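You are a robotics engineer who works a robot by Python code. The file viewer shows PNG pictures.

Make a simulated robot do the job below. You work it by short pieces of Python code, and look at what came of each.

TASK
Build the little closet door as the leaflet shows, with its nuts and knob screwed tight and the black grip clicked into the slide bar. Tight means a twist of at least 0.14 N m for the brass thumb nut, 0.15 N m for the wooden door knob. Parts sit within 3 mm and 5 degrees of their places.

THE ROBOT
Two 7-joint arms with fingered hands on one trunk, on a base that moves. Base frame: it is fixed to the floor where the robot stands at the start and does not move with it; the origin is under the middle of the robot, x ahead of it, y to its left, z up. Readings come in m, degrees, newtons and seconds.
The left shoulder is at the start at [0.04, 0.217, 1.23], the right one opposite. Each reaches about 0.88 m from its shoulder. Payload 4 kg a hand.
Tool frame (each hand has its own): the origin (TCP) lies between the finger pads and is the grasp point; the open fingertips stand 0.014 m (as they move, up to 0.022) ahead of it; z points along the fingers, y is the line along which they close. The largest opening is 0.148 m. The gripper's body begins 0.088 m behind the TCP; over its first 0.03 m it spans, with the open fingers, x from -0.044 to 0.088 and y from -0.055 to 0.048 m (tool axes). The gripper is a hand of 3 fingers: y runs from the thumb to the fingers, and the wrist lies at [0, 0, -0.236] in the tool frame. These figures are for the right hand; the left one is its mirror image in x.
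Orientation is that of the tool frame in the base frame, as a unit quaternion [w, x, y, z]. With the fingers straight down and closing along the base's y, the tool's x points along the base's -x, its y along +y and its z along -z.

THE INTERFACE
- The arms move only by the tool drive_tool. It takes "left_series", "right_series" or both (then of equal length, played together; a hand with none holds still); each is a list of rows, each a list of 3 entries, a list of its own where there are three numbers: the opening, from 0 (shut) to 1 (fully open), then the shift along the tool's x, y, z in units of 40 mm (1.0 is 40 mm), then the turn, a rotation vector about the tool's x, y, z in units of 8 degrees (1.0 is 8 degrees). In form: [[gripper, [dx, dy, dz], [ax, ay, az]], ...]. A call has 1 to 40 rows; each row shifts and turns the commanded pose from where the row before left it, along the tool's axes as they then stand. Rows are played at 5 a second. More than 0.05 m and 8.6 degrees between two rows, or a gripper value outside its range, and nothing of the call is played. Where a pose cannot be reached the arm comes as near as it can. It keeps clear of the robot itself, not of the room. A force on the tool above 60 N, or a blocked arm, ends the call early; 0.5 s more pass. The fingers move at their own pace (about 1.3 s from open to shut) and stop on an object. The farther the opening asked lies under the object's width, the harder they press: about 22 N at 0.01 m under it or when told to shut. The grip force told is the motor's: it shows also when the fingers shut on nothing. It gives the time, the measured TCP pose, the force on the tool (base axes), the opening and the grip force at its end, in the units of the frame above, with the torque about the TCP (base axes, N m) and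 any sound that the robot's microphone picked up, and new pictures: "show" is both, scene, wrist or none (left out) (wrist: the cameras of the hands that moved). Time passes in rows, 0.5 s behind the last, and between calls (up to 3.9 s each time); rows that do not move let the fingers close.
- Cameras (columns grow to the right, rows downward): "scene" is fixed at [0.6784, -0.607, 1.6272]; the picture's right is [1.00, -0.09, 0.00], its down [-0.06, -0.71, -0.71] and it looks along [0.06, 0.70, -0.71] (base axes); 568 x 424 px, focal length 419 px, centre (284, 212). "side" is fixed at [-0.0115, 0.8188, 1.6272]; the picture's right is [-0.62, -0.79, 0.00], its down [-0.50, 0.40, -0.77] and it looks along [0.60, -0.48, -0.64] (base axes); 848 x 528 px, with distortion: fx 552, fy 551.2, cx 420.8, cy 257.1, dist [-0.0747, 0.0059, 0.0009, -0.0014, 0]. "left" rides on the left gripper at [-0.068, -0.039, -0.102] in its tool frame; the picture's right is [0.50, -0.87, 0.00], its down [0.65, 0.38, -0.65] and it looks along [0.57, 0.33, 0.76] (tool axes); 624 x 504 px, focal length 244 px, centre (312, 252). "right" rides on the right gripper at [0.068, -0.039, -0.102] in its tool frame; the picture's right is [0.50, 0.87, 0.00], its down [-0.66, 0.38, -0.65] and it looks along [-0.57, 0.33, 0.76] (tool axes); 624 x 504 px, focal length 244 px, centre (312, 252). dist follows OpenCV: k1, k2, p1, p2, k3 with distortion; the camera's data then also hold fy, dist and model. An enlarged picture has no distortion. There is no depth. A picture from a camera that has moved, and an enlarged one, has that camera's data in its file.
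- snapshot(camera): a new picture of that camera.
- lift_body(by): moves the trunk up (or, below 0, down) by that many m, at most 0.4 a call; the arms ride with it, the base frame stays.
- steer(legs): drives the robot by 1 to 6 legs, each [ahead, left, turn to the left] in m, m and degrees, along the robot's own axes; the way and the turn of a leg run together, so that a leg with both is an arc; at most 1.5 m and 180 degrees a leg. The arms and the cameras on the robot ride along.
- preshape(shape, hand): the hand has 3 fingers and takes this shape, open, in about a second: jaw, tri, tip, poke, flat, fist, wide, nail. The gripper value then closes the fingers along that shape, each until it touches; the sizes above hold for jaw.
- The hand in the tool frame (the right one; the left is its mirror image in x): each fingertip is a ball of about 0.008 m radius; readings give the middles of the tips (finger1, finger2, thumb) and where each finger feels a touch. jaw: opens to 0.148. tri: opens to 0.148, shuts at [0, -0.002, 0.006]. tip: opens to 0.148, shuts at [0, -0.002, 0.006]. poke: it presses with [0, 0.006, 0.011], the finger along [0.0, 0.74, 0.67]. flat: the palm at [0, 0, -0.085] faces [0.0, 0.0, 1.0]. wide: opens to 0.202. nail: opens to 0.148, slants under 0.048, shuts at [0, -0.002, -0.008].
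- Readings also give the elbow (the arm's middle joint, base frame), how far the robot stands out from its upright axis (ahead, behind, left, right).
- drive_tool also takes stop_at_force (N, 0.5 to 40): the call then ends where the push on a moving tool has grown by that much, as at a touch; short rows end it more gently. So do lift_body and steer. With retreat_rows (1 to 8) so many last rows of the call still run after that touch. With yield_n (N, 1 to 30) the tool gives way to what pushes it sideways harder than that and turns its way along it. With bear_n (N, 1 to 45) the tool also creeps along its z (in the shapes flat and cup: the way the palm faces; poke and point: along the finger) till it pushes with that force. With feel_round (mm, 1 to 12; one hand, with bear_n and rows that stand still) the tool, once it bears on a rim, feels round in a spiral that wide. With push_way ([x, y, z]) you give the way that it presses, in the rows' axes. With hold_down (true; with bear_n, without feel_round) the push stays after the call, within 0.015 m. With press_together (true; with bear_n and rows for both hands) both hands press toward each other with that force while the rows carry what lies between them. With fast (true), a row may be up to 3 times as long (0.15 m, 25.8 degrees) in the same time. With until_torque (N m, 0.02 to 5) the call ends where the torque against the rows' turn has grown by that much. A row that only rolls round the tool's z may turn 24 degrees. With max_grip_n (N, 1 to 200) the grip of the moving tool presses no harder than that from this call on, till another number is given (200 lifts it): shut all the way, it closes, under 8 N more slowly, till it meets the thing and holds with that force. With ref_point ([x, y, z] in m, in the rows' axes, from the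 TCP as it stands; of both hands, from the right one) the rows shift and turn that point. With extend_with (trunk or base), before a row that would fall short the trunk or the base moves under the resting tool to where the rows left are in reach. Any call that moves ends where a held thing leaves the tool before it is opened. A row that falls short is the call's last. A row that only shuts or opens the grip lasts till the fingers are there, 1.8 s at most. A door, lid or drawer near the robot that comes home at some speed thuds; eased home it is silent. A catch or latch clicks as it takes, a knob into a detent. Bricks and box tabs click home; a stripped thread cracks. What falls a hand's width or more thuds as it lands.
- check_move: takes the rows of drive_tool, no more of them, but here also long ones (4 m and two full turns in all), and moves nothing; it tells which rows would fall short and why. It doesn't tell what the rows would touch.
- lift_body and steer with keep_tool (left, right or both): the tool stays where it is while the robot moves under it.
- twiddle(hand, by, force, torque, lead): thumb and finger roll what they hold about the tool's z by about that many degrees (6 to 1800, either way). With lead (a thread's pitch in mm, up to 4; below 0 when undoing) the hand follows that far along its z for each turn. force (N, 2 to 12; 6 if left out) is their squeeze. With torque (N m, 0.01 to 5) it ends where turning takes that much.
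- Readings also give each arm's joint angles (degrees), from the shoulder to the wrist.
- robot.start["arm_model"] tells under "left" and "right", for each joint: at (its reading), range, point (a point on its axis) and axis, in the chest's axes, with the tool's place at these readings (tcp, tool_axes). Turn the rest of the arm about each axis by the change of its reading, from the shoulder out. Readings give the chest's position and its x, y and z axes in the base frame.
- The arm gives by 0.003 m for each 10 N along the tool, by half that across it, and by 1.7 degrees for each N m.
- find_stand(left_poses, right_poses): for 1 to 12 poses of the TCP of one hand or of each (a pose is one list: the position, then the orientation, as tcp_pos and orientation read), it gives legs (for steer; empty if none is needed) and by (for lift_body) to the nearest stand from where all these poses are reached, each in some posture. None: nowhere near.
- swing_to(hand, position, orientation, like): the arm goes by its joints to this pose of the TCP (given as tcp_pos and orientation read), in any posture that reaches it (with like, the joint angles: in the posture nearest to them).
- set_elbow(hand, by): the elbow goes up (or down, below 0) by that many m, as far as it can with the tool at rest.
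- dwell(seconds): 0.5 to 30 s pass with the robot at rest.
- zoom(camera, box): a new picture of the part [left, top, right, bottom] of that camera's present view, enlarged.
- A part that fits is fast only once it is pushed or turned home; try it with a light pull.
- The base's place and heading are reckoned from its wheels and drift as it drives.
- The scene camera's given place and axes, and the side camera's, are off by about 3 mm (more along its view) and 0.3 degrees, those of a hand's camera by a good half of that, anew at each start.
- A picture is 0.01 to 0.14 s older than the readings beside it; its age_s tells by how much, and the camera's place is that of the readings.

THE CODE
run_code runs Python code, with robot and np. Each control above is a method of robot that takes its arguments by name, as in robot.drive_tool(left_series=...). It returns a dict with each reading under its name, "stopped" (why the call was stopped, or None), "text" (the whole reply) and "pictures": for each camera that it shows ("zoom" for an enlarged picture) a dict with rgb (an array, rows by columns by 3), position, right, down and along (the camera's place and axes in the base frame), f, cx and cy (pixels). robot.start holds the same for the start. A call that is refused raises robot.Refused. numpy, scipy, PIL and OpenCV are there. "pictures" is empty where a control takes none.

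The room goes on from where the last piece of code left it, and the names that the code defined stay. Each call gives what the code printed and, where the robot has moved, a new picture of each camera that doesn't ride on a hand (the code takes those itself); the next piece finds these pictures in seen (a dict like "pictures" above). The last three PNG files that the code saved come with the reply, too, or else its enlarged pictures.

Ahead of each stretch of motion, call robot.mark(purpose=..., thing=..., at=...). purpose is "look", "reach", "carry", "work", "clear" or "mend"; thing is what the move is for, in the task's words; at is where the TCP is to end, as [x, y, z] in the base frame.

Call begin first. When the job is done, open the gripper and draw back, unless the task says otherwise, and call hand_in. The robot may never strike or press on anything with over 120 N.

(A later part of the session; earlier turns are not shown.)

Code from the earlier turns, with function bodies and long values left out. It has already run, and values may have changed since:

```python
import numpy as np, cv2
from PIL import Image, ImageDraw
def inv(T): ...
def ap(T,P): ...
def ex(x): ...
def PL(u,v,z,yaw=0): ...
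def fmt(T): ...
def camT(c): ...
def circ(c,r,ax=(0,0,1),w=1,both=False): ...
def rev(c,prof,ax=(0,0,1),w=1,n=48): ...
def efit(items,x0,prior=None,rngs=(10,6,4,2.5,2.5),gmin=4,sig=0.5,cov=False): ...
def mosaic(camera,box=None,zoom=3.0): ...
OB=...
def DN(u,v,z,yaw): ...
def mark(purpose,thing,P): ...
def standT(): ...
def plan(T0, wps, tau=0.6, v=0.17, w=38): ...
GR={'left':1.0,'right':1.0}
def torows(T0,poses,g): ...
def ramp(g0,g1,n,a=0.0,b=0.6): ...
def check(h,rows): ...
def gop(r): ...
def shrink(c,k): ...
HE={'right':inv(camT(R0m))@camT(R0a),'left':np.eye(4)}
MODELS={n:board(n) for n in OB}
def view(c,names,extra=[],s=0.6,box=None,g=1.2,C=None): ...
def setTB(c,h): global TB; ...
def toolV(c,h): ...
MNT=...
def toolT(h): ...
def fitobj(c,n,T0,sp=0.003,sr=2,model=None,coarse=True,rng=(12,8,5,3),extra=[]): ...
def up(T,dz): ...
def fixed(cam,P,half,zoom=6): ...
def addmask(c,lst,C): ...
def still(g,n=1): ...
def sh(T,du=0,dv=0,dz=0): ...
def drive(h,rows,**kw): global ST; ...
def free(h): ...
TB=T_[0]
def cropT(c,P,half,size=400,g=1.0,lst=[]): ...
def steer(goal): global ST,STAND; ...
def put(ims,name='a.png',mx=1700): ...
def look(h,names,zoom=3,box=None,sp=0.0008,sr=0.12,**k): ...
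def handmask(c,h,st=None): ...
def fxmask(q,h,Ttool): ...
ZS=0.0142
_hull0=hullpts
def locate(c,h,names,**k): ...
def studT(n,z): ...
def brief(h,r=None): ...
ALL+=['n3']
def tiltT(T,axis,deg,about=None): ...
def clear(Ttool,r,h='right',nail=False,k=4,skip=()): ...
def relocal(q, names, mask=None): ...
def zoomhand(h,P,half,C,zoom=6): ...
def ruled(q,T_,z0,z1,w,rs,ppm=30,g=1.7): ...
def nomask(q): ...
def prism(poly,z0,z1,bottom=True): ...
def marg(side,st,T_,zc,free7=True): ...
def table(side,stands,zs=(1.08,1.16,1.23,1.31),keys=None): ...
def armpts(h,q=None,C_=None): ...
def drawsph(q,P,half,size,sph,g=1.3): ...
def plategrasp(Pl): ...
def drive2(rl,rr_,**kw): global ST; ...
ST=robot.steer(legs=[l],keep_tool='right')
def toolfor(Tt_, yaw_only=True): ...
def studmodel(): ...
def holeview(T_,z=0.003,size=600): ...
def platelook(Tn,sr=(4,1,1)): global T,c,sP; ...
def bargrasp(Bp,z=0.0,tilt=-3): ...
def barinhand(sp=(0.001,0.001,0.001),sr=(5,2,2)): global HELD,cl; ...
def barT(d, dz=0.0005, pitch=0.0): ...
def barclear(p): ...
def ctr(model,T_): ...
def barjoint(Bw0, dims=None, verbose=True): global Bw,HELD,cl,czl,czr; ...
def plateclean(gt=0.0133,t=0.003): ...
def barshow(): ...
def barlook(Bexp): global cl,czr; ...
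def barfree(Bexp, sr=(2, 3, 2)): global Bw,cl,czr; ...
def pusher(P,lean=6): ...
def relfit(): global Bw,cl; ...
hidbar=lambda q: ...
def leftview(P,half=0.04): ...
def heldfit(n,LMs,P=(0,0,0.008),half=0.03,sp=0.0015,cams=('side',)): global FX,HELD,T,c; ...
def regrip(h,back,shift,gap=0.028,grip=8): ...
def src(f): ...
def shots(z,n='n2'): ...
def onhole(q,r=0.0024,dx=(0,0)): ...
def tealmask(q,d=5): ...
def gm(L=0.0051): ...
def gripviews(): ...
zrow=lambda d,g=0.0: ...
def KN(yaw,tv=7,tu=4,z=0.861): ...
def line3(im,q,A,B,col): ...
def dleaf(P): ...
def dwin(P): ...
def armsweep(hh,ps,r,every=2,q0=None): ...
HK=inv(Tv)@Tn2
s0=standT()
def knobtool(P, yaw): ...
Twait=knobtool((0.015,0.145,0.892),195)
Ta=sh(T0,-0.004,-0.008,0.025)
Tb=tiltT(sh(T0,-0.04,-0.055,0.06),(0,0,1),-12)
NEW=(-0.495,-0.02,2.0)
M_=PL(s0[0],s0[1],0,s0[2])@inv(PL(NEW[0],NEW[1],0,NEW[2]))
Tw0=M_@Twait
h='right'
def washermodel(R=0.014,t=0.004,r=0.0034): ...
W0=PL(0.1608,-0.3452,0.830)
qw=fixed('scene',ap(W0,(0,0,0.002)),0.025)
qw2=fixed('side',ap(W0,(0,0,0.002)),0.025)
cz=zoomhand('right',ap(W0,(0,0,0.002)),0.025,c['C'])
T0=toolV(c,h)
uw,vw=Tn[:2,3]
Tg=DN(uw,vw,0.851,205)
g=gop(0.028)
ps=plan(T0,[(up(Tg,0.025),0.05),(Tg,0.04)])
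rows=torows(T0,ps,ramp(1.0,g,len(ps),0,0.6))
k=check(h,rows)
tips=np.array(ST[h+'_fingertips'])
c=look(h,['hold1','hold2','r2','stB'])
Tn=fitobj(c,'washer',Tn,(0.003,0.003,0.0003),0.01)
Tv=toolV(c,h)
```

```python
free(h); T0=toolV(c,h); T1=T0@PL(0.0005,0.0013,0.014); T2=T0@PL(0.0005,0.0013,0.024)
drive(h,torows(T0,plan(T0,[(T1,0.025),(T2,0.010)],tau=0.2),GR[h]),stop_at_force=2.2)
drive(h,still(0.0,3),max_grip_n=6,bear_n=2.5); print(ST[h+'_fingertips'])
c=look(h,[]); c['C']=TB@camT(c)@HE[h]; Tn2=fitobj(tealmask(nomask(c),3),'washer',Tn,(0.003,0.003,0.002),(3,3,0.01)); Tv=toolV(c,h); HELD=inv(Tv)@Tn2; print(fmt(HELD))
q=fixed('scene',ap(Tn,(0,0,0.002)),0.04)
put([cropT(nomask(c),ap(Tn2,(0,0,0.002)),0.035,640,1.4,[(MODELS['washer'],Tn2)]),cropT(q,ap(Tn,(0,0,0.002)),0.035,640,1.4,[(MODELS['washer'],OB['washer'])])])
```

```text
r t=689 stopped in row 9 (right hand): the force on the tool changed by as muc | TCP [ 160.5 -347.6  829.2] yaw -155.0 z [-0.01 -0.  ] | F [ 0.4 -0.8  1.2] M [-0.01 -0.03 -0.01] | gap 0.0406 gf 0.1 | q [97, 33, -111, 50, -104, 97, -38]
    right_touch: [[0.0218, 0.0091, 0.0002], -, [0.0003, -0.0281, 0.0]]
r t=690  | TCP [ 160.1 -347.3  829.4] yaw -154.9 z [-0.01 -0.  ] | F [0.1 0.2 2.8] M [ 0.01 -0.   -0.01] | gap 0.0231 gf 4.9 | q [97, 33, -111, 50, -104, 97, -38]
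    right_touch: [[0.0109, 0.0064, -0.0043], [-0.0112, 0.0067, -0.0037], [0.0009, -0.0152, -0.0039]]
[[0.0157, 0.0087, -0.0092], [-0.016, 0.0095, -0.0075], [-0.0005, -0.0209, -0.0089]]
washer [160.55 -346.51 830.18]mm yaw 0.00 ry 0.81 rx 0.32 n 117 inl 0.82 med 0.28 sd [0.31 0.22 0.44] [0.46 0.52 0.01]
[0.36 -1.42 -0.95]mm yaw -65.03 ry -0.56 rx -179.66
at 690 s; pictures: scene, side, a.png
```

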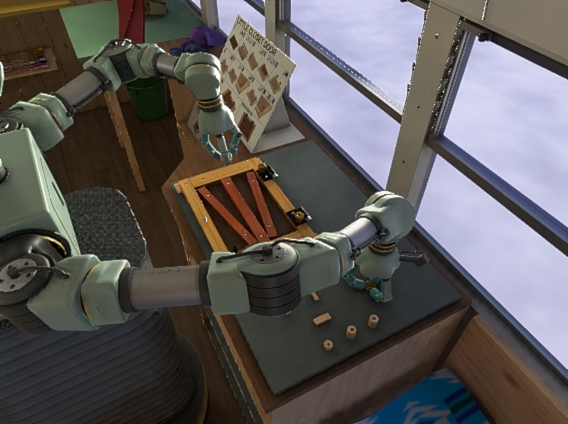

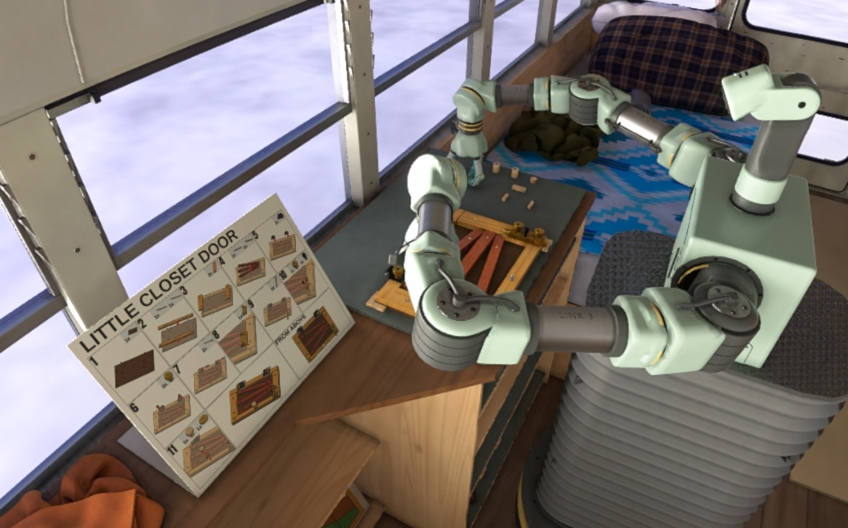

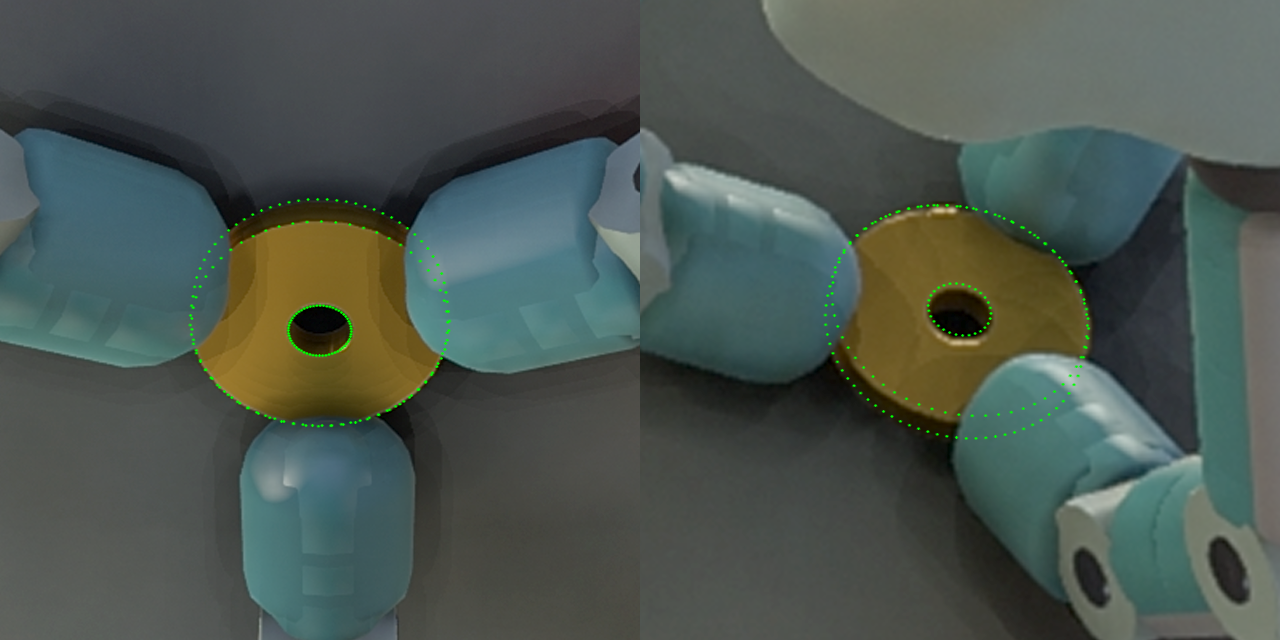

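```python
MODELS['sK']=studmodel(); OB['sK']=studT('sK',ZS); Tt=OB['sK'].copy()
mark('carry','washer',Tt[:3,3])
drive(h,zrow(-0.004)+zrow(-0.008)+zrow(-0.008)); print(ST[h+'_fingertips'])
c=look(h,[]); c['C']=TB@camT(c)@HE[h]; Tv=toolV(c,h); Tn2=fitobj(tealmask(nomask(c),3),'washer',Tv@HELD,(0.002,0.002,0.002),(3,3,0.01)); print(fmt(inv(Tv)@Tn2))
q=fixed('scene',ap(Tn2,(0,0,0.002)),0.04); q2=fixed('side',ap(Tn2,(0,0,0.002)),0.04)
put([cropT(nomask(k_),ap(Tn2,(0,0,0.002)),0.035,560,1.4,[(MODELS['washer'],Tn2)]) for k_ in (c,q,q2)])
```

```text
r t=691  | TCP [ 158.9 -347.7  848.8] yaw -155.0 z [-0.01 -0.  ] | F [-0.  -0.3 -0.6] M [0.03 0.02 0.  ] | gap 0.0222 gf 6.2 | q [99, 33, -112, 50, -104, 99, -39]
    right_touch: [[0.0131, 0.0025, -0.0026], [-0.0115, 0.0063, -0.0024], [0.0017, -0.0151, -0.002]]
[[0.0157, 0.0087, -0.0092], [-0.016, 0.0095, -0.0075], [-0.0002, -0.0198, -0.0084]]
washer [161.02 -346.33 848.67]mm yaw -0.05 ry -0.22 rx 0.35 n 114 inl 0.73 med 0.37 sd [0.36 0.27 0.54] [0.52 0.56 0.01]
[0.28 -1.41 0.11]mm yaw -65.03 ry 0.38 rx -179.68
at 691 s; pictures: scene, side, a.png
```

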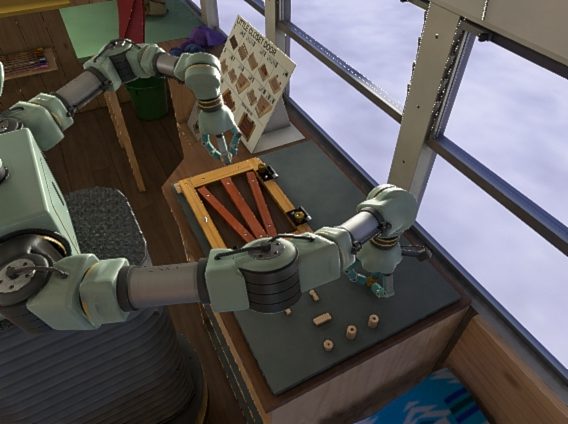

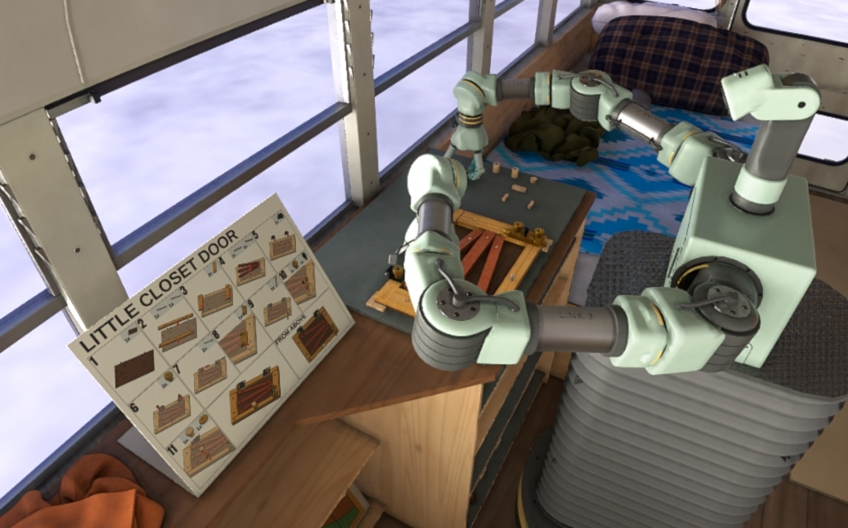

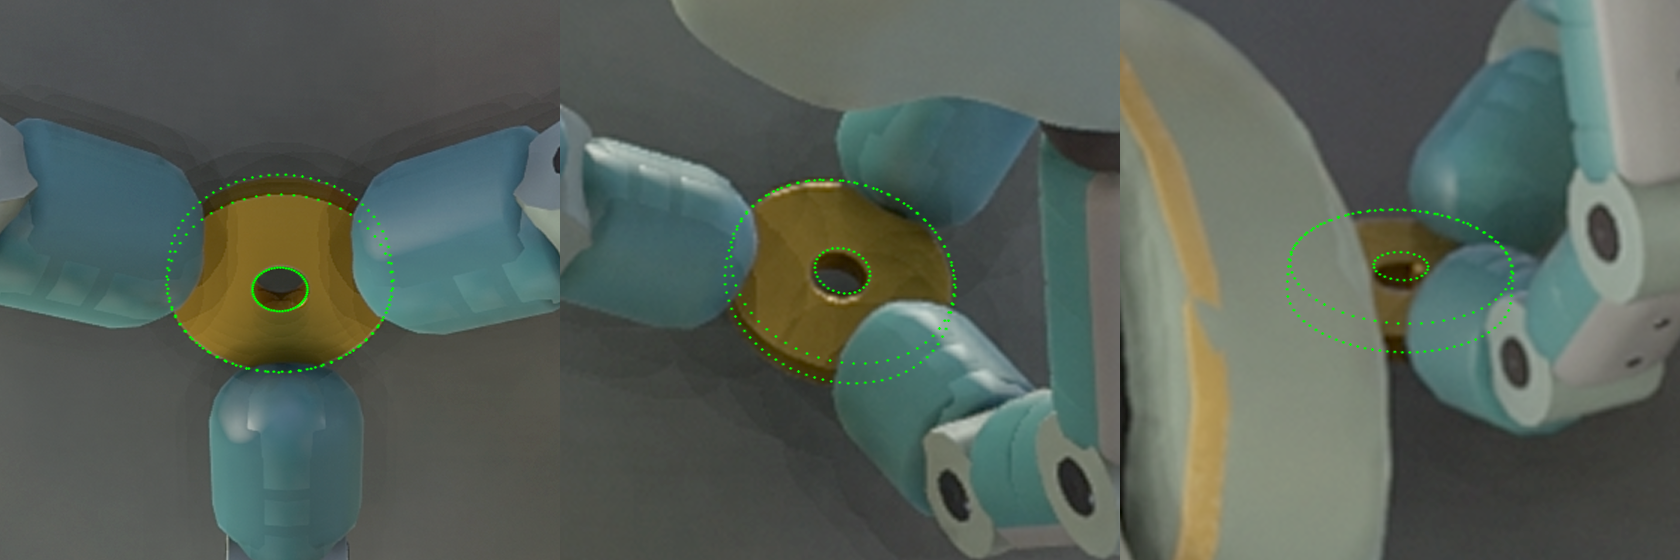

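```python
H1=inv(Tv)@Tn2
c=look(h,[]); c['C']=TB@camT(c)@HE[h]; Tv=toolV(c,h); Tn2=fitobj(tealmask(nomask(c),3),'washer',Tv@H1,(0.002,0.002,0.002),(3,3,0.01)); HELD=inv(Tv)@Tn2; print(fmt(HELD))
assert abs(HELD[2,3]-H1[2,3])<0.0006
free(h); T0=toolT(h); Tg=DN(0,0,0,178); Tg[:3,3]=Tt[:3,3]-Tg[:3,:3]@HELD[:3,3]
ps=plan(T0,[(sh(T0,-0.02,0.03,0.045),0.11),DN(0.03,-0.17,0.908,195),sh(Tg,0.015,-0.02,0.048),(up(Tg,0.0195),0.05)],v=0.15); rows=torows(T0,ps,0.0); k=check(h,rows); assert 'every row is in reach' in k['text']
print(min(clear(p,0.02,h,True,1)[0][1] for p in ps))
mark('carry','washer',Tg[:3,3]); drive(h,rows); print(ST[h+'_fingertips'])
LMK=['stA','b2','bM','b1','r1','r2','panel','sK']
c=mosaic(h,None,3); handmask(c,h); C0=TB@camT(c)@HE[h]; T0=C0@inv(MNT[h]@HE[h])@HELD
cm=addmask(c,[(MODELS['washer'],T0)],C0); locate(cm,h,LMK,sp=0.0015,sr=0.2); c['C']=cm['C']; T=toolV(c,h)@HELD; print(fmt(T))
cL=mosaic('left',None,3); handmask(cL,'left'); cL['C']=TB@camT(cL)@HE['left']; m0=cL['mask'].copy(); cL=fxmask(cL,'right',toolV(c,h)); cL['mask']|=m0; locate(cL,'left',LMK,sp=0.002,sr=0.3); CLfix=cL['C']
put([view(c,LMK,[(MODELS['washer'],T)],s=0.45),view(cL,LMK,[(MODELS['washer'],T)],s=0.45)])
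```

```text
washer [160.83 -346.16 848.35]mm yaw -0.05 ry -0.17 rx 0.58 n 116 inl 0.7 med 0.4 sd [0.38 0.28 0.56] [0.56 0.57 0.01]
[0.05 -1.31 0.43]mm yaw -65.03 ry 0.33 rx -179.44
check: every row is in reach
right fingertips at the last pose, as now bent (base frame): [[0.538, 0.119, 0.883], [0.526, 0.149, 0.883], [0.559, 0.144, 0.883]]
5.7
r t=697  | TCP [-108.    -0.3  873.2] yaw 177.9 z [-0. -0.] | F [ 0.5  0.3 -0.4] M [ 0.04 -0.01  0.01] | gap 0.0218 gf 6.1 | q [100, 13, -94, 114, -114, 102, 72]
    right_touch: [[0.0128, 0.0028, -0.0012], [-0.0099, 0.0053, -0.0015], [0.0017, -0.0151, -0.0021]]
[[0.0146, 0.0088, -0.0078], [-0.0156, 0.0078, -0.0074], [-0.0002, -0.0198, -0.0084]]
locate: cam shift [ 0.83 -1.72  1.23] rot [0.14 0.19 0.19] n 370 inl 0.78 med 0.35 sd [0.08 0.14 0.12] [0.043 0.028 0.023]
[-106.74 -0.84 872.81]mm yaw -26.85 ry -0.06 rx 0.46
locate: cam shift [-0.5   2.29  0.49] rot [-0.08 -0.02 -0.05] n 486 inl 0.88 med 0.3 sd [0.18 0.13 0.08] [0.03  0.039 0.032]
at 697 s; pictures: scene, side, a.png
```

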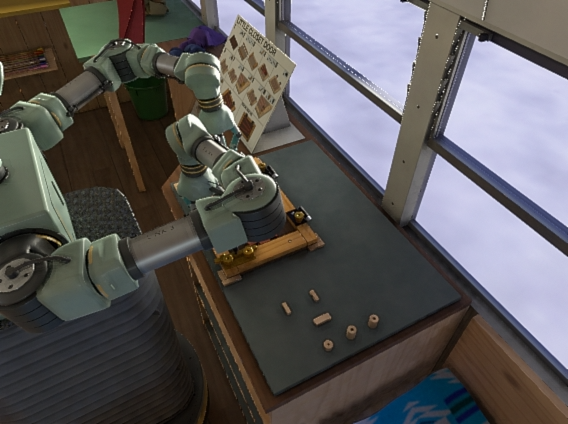

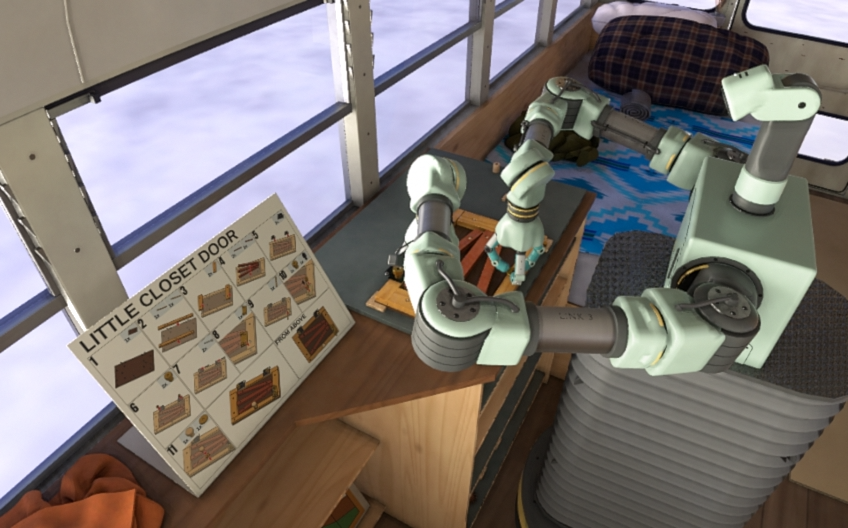

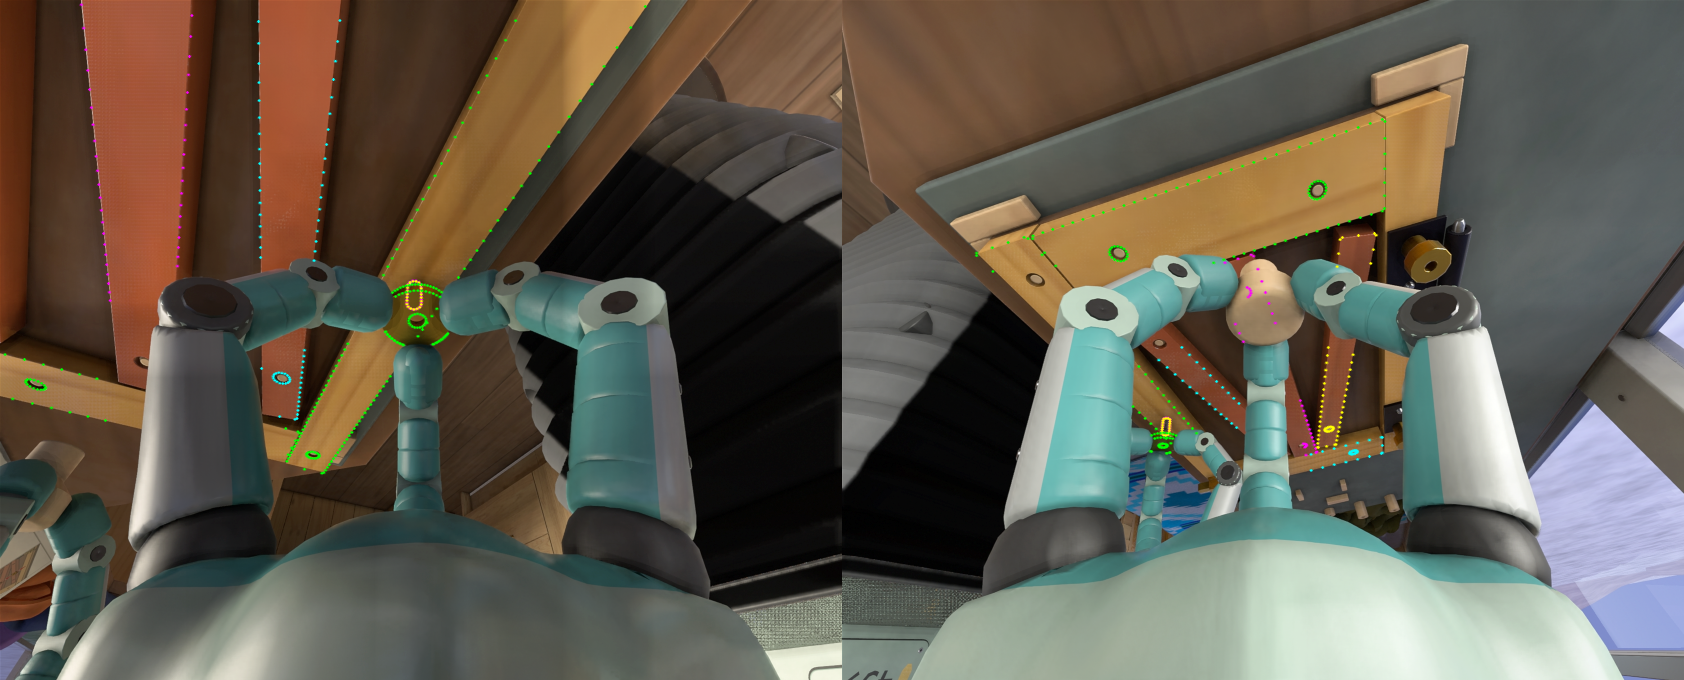

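```python
P=ap(Tt,(0,0,0.016))
qR=zoomhand('right',P,0.03,c['C']); qL=zoomhand('left',P,0.03,CLfix); qS=fixed('side',P,0.035)
Ts=fitobj(tealmask(qL,3),'sK',OB['sK'],(0.001,0.001,0.0005),0.01,coarse=False)
T=fitobj(tealmask(qR,3),'washer',T,0.0015,(3,3,0.01),coarse=False,extra=[tealmask(qL,3)])
print('washer off stud',np.round((T[:3,3]-Tt[:3,3])*1000,2),'tilt',np.round(np.degrees(T[:2,2]),1),'in tool',fmt(inv(toolV(c,h))@T))
put([cropT(q,P,0.025,560,1.5,[(MODELS['washer'],T),(MODELS['sK'],OB['sK'])]) for q in (qR,qL,qS)])
```

```text
sK [-105.27 -0.10 852.57]mm yaw -0.02 ry -0.00 rx 0.00 n 44 inl 0.84 med 0.32 sd [0.3  0.53 0.38] [0.01 0.01 0.01]
washer [-106.71 -0.12 871.89]mm yaw -26.85 ry 0.91 rx -0.08 n 202 inl 0.68 med 0.59 sd [0.03 0.02 0.03] [0.18 0.19 0.01]
washer off stud [-1.34  0.35 19.18] tilt [ 0.8 -0.3] in tool [-0.68 -1.32 1.34]mm yaw -65.03 ry -0.64 rx -179.98
at 697 s; pictures: a.png
```

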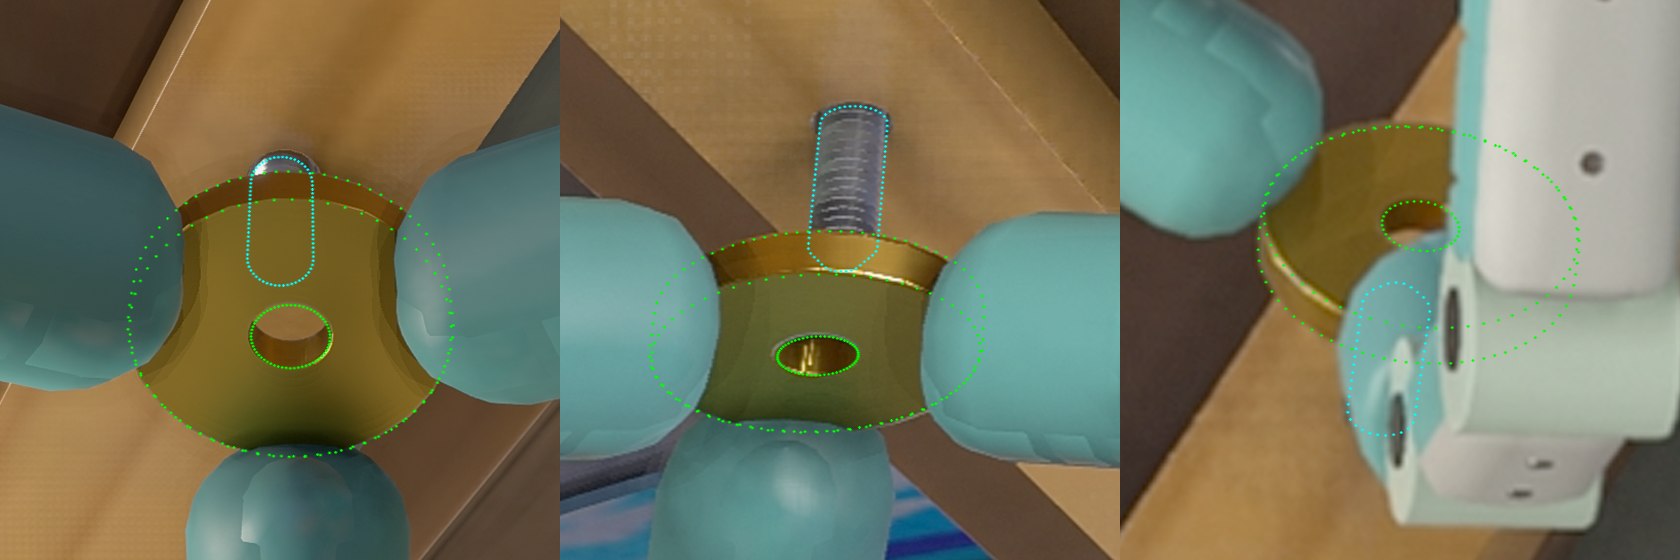

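```python
free(h); T0=toolT(h); dx,dy=0.00115,-0.0004
ps=plan(T0,[(sh(T0,dx,dy,-0.0035),0.008),(sh(T0,dx,dy,-0.016),0.014),(sh(T0,dx,dy,-0.0215),0.008)],tau=0.2)
drive(h,torows(T0,ps,0.0),stop_at_force=2.2); print(ST[h+'_fingertips'])
c=look(h,LMK); P=ap(Tt,(0,0,0.006)); qR=zoomhand('right',P,0.03,c['C']); qL=zoomhand('left',P,0.03,CLfix)
T=fitobj(tealmask(qR,3),'washer',Tt@PL(0,0,0.0003),0.0015,(3,3,0.01),coarse=False,extra=[tealmask(qL,3)]); print('washer off seat',np.round((T[:3,3]-Tt[:3,3])*1000,2),'tilt',np.round(np.degrees(T[:2,2]),1))
put([cropT(q,P,0.025,640,1.5,[(MODELS['washer'],T),(MODELS['sK'],OB['sK'])]) for q in (qR,qL)])
```

```text
r t=700 stopped in row 12 (right hand): the force on the tool changed by as mu | TCP [-106.4   -0.7  853.9] yaw 177.9 z [-0. -0.] | F [-1.4 -0.2  0.8] M [-0.03  0.04 -0.02] | gap 0.0211 gf 5.9 | q [98, 13, -96, 114, -115, 100, 73]
    right_touch: [[0.0131, 0.002, -0.0012], [-0.0109, 0.0073, -0.0008], [0.0023, -0.0157, -0.0008]]
[[0.0149, 0.0082, -0.0081], [-0.0156, 0.0078, -0.0074], [-0.0002, -0.0198, -0.0084]]
locate: cam shift [ 0.62 -0.27  0.53] rot [0.04 0.03 0.21] n 417 inl 0.8 med 0.44 sd [0.06 0.09 0.09] [0.035 0.027 0.021]
washer [-105.49 -0.65 853.02]mm yaw -0.04 ry -1.91 rx 1.44 n 209 inl 0.64 med 0.74 sd [0.02 0.03 0.03] [0.16 0.19 0.01]
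washer off seat [-0.12 -0.18  0.3 ] tilt [-1.9 -1.4]
at 700 s; pictures: scene, side, a.png
```

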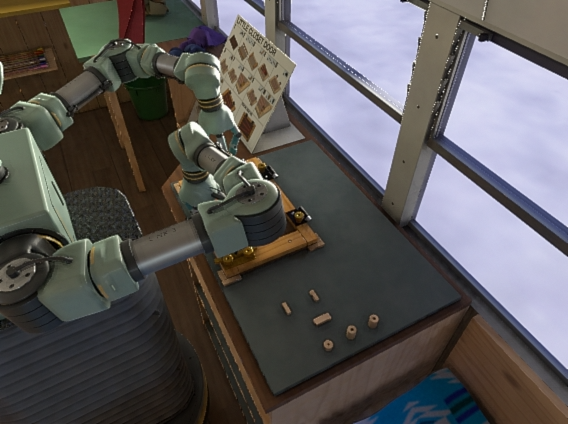

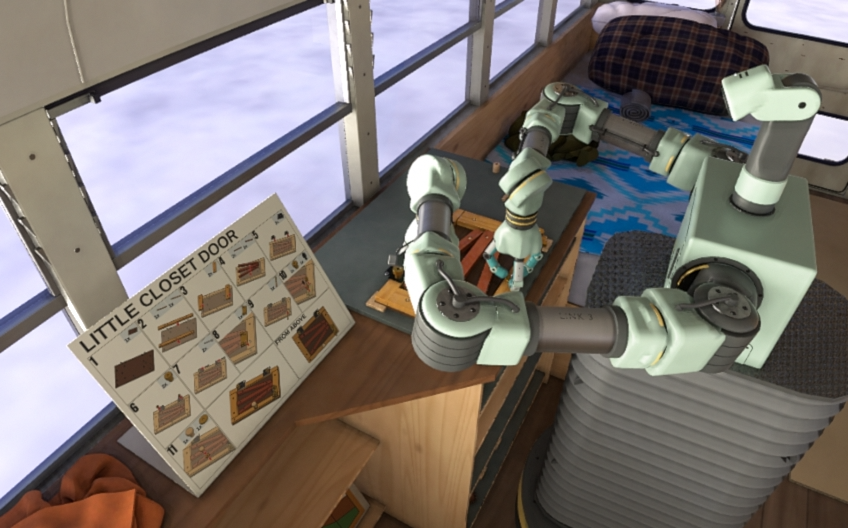

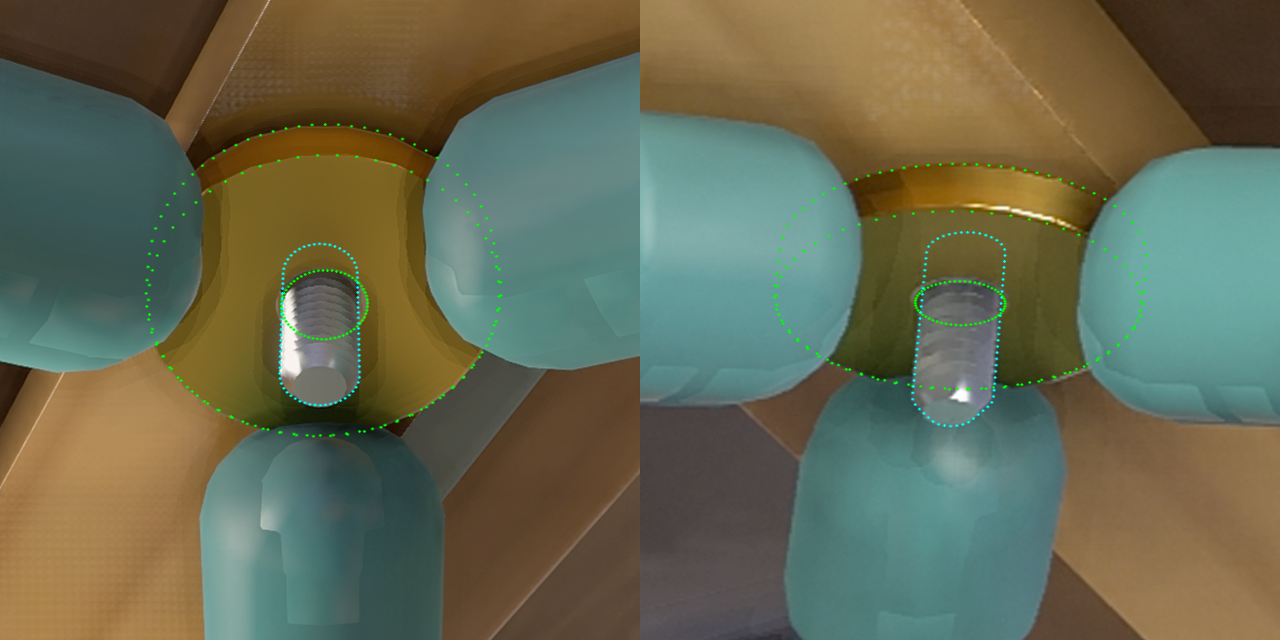

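```python
OB['washer']=Tt.copy(); g=gop(0.0265); h='right'
mark('clear','washer',toolT(h)[:3,3]+[0,0,0.04])
drive(h,[[g,[0,0,-0.0008/0.04],[0,0,0]]]+still(g,1))
free('right'); TR=toolT('right'); Tw=DN(0.04,-0.17,0.905,171)
psR=plan(TR,[(up(TR,0.03),0.07),DN(-0.05,-0.05,0.905,176),Tw])
free('left'); TL=toolT('left'); Pk=Tt[:3,3].copy(); Pk[2]=0.873; Tg=knobtool(Pk,195); cor=toolV(cL,'left')[:3,3]-TL[:3,3]; print('left vision minus joints',cor)
Tg=sh(Tg,*(-cor)); psL=[TL]*5+plan(TL,[up(Tg,0.018),(Tg,0.04)],v=0.14)
n=max(len(psL),len(psR)); d=[np.linalg.norm((psL+[psL[-1]]*n)[i][:2,3]-(psR+[psR[-1]]*n)[i][:2,3]) for i in range(n)]; print('hand spacing',np.round(min(d),3))
assert min(d)>0.175
mark('carry','wooden door knob',Tg[:3,3]); drive2(torows(TL,psL,0.0),torows(TR,psR,g))
h='left'
c=mosaic(h,None,3); handmask(c,h); C0=TB@camT(c)@HE[h]; T0=C0@inv(MNT[h]@HE[h])@HK
LMK=['stA','b2','bM','b1','r1','r2','panel','washer']
cm=addmask(c,[(MODELS['knob'],T0)],C0); locate(cm,h,LMK,sp=0.0015,sr=0.2); c['C']=cm['C']; T=toolV(c,h)@HK; print(fmt(T))
cR=mosaic('right',None,3); handmask(cR,'right'); cR['C']=TB@camT(cR)@HE['right']; m0=cR['mask'].copy(); cR=fxmask(cR,'left',toolV(c,h)); cR['mask']|=m0; locate(cR,'right',LMK+['h2','n4','sK'],sp=0.002,sr=0.3); CRfix=cR['C']
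put([view(c,LMK,[(MODELS['knob'],T)],s=0.45),view(cR,LMK,[(MODELS['knob'],T)],s=0.45)])
```

```text
r t=701  | TCP [-106.1   -0.7  855.5] yaw 177.9 z [-0. -0.] | F [ 0.4  0.5 -0.6] M [-0.03  0.04 -0.01] | gap 0.037 gf 0.1 | q [98, 13, -96, 114, -115, 100, 73]
left vision minus joints [-0.0005  0.0022  0.0006]
hand spacing 0.187
l t=706  | TCP [-105.6   -3.   901.5] yaw -164.7 z [ 0.1 -0.1] | F [ 0.3  0.1 -0.1] M [ 0.03 -0.01 -0.01] | gap 0.0263 gf 7.2 | q [94, 19, -82, 121, -125, 112, 79]
    left_touch: [[-0.0118, 0.0085, 0.0061], [0.0127, 0.0074, 0.0065], [0.0001, -0.0146, 0.0049]]
r t=706  | TCP [  41.3 -170.5  903.4] yaw 171.3 z [0. 0.] | F [-0.4  1.4  0.8] M [ 0.02 -0.01  0.01] | gap 0.037 gf 0.0 | q [106, 33, -102, 93, -110, 104, 37]
locate: cam shift [ 1.38 -0.02  0.75] rot [-0.01  0.09  0.18] n 477 inl 0.79 med 0.57 sd [0.14 0.13 0.13] [0.036 0.041 0.037]
[-104.80 -2.09 872.41]mm yaw -105.29 ry -0.16 rx 0.11
locate: cam shift [ 0.6   0.2  -0.63] rot [ 0.01 -0.02  0.08] n 698 inl 0.84 med 0.4 sd [0.12 0.13 0.14] [0.03  0.028 0.02 ]
at 706 s; pictures: scene, side, a.png
```

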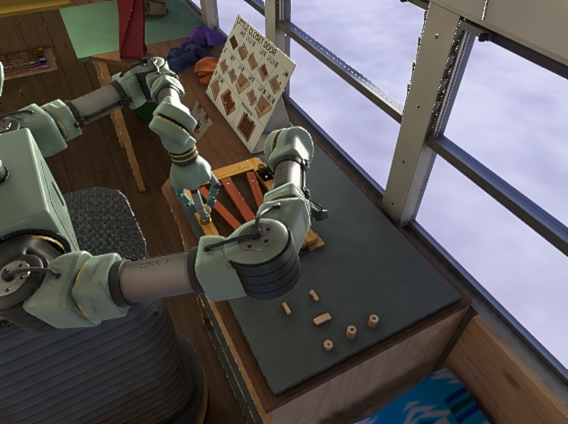

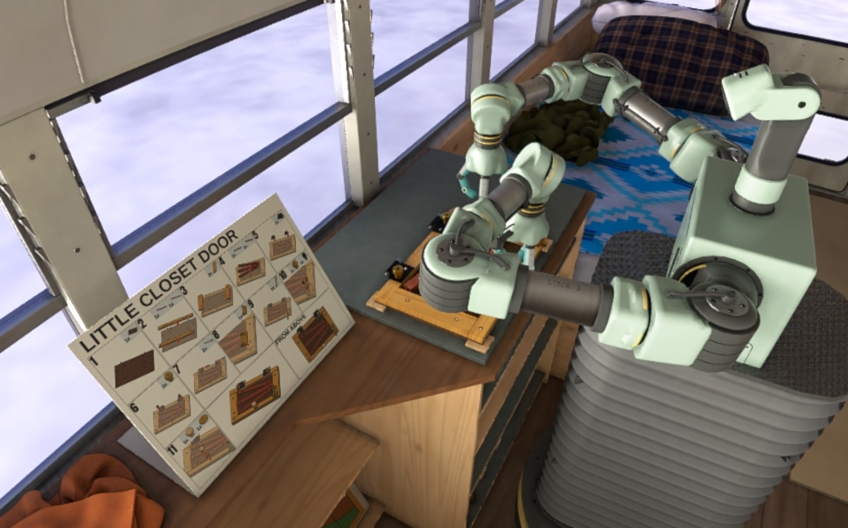

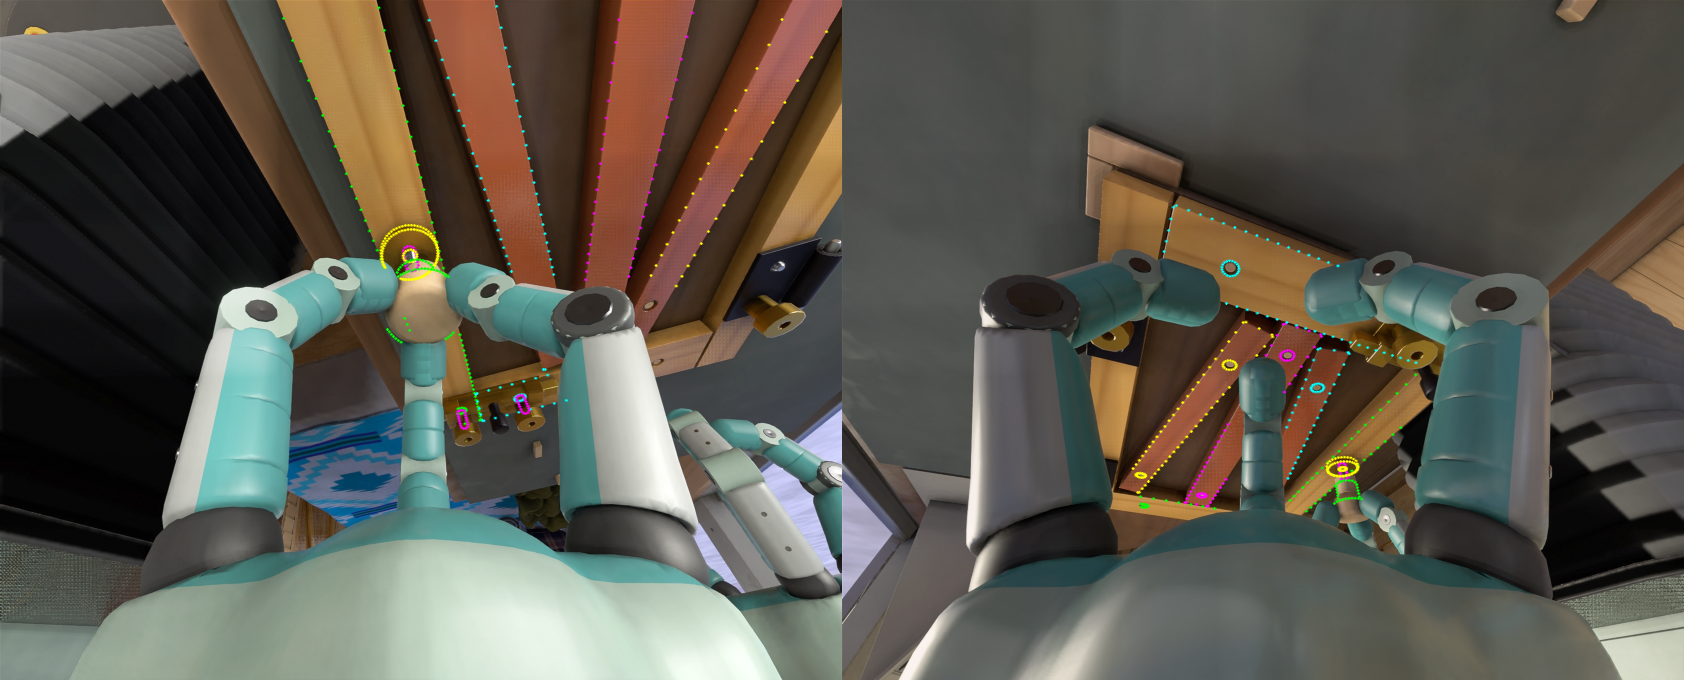

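```python
P=ap(Tt,(0,0,0.028))
def kviews(P,half=0.04):
    return zoomhand('left',P,half,c['C']),zoomhand('right',P,half,CRfix),fixed('scene',P,half)
qL,qR,qC=kviews(P); qC=relocal(tealmask(qC,3),['washer','stA'])
Vm=[tealmask(q,3) for q in (qL,qR,qC)]
Tc_=T@PL(0,0,0.024); Mk=MODELS['knob']
best=None
for tx in (-10,0,10):
  for ty in (-10,0,10):
    Ti=tiltT(tiltT(T,(1,0,0),tx,about=Tc_[:3,3]),(0,1,0),ty,about=Tc_[:3,3]); sig=np.r_[[0.004]*3,np.radians([8,8,0.01])]
    x=np.zeros(6)
    for k_,rn in ((3,(7,4,2.5)),(1,(6,4,2.5))):
        x,info=efit([((shrink(q,k_) if k_>1 else q),Mk,(lambda x,q=q: inv(q['C'])@Ti@ex(x))) for q in Vm],x,lambda x:x/sig,rn)
    s_=info['n']*info['inl']; Tf=Ti@ex(x); print(tx,ty,round(s_),np.round(np.degrees(Tf[:2,2]),1),np.round((Tf[:3,3]-Tt[:3,3])*1000,1))
    if best is None or s_>best[0]: best=(s_,Tf)
T=best[1]
put([cropT(q,P,0.035,560,1.5,[(Mk,T),(MODELS['sK'],OB['sK']),(MODELS['washer'],Tt)]) for q in (qL,qR,nomask(qC))])
```

```text
relocal mrad [-0.34  0.29  0.02] 142 0.66 0.63
-10 -10 92 [-5.5  3.7] [ 3.5 -4.9 17. ]
-10 0 95 [-5.2  3.7] [ 3.4 -4.9 16.9]
-10 10 44 [11.3 12.2] [-3.6 -7.8 19.5]
0 -10 98 [-5.4  3.6] [ 3.4 -4.9 17. ]
0 0 102 [-5.5  4.2] [ 3.4 -5.1 17.1]
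0 10 103 [-6.1  5.5] [ 3.7 -5.5 17.4]
10 -10 50 [-8.5  0.6] [ 5.  -2.7 18.2]
10 0 86 [-3.   3.5] [ 2.5 -4.1 18.1]
10 10 72 [-1.4  2.4] [ 1.9 -3.3 18.4]
at 706 s; pictures: a.png
```

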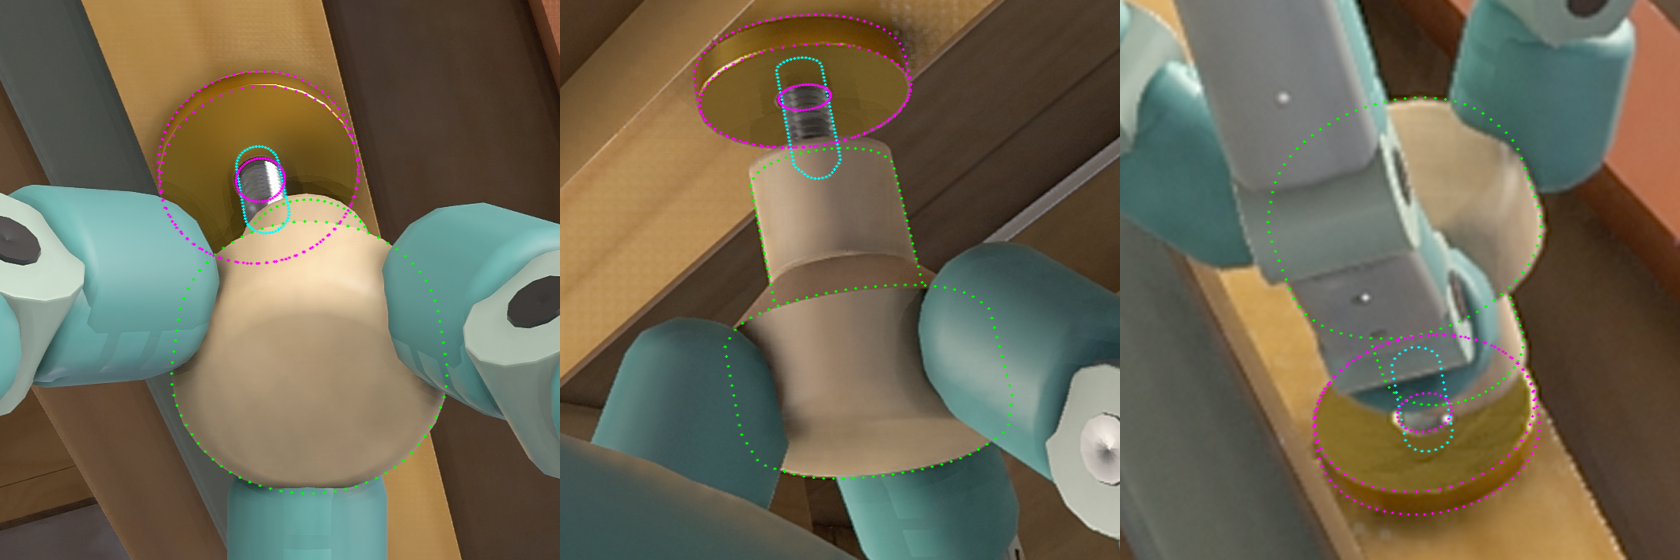

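```python
def knob2(R=0.016,r=0.009,h0=0.0145,h1=0.0185,H=0.033,e=0.003):
    head=rev((0,0,0),[(r,h0),(R,h1),(R,H-e),(R-0.3*e,H-0.3*e),(R-e,H)])
    return [head,('hid',rev((0,0,0),[(r-.0007,0),(r,0.0007),(r,h0)]),[_hull0([head])])]
print(Mk[0][2],Mk[1][1][2])
res=[]
for H_ in (0.032,0.033,0.034,0.035):
  for R_ in (0.0155,0.016):
    M=knob2(R=R_,r=0.0088,h0=H_-0.0185,h1=H_-0.014,H=H_); Ti=T@PL(0,0,0.032-H_); sig=np.r_[[0.003]*3,np.radians([5,5,0.01])]
    x,info=efit([(q,M,(lambda x,q=q: inv(q['C'])@Ti@ex(x))) for q in Vm],np.zeros(6),lambda x:x/sig,(8,6,4,2.5)); Tf=Ti@ex(x)
    print(H_,R_,info['n'],info['inl'],info['med'],np.round(np.degrees(Tf[:2,2]),1),np.round((Tf[:3,3]-Tt[:3,3])*1000,1)); res.append((info['n']*info['inl'],M,Tf))
_,Mk2,T=max(res,key=lambda r:r[0])
put([cropT(q,P,0.035,560,1.5,[(Mk2,T)]) for q in (qL,qR,nomask(qC))])
Image.fromarray(ruled(qR,T,-0.008,0.040,0.02,[0.009,0.016],ppm=24,g=1.8)).save('b.png')
```

```text
[(0.015, 0.018), (0.016, 0.019), (0.016, 0.028), (0.0148, 0.0308), (0.012, 0.032)] [(0.008499999999999999, 0), (0.009, 0.0005), (0.009, 0.018)]
0.032 0.0155 173 0.6 0.71 [-6.1  2.4] [ 3.7 -4.5 16.6]
0.032 0.016 168 0.62 0.74 [-6.4  1. ] [ 3.8 -4.6 16.4]
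0.033 0.0155 191 0.55 0.91 [-5.6  3.5] [ 3.7 -5.1 15.8]
0.033 0.016 185 0.62 0.68 [-5.9  2.4] [ 3.7 -5.1 15.8]
0.034 0.0155 184 0.66 0.5 [-5.7  5. ] [ 3.7 -5.7 15.1]
0.034 0.016 175 0.66 0.58 [-5.6  3.7] [ 3.7 -5.7 14.9]
0.035 0.0155 172 0.55 0.86 [-5.5  6.2] [ 3.8 -6.2 14.4]
0.035 0.016 167 0.62 0.7 [-5.9  4.2] [ 4. -6. 14.]
down in the picture is [-0.8  -0.6  -0.03]
at 706 s; pictures: a.png, b.png
```

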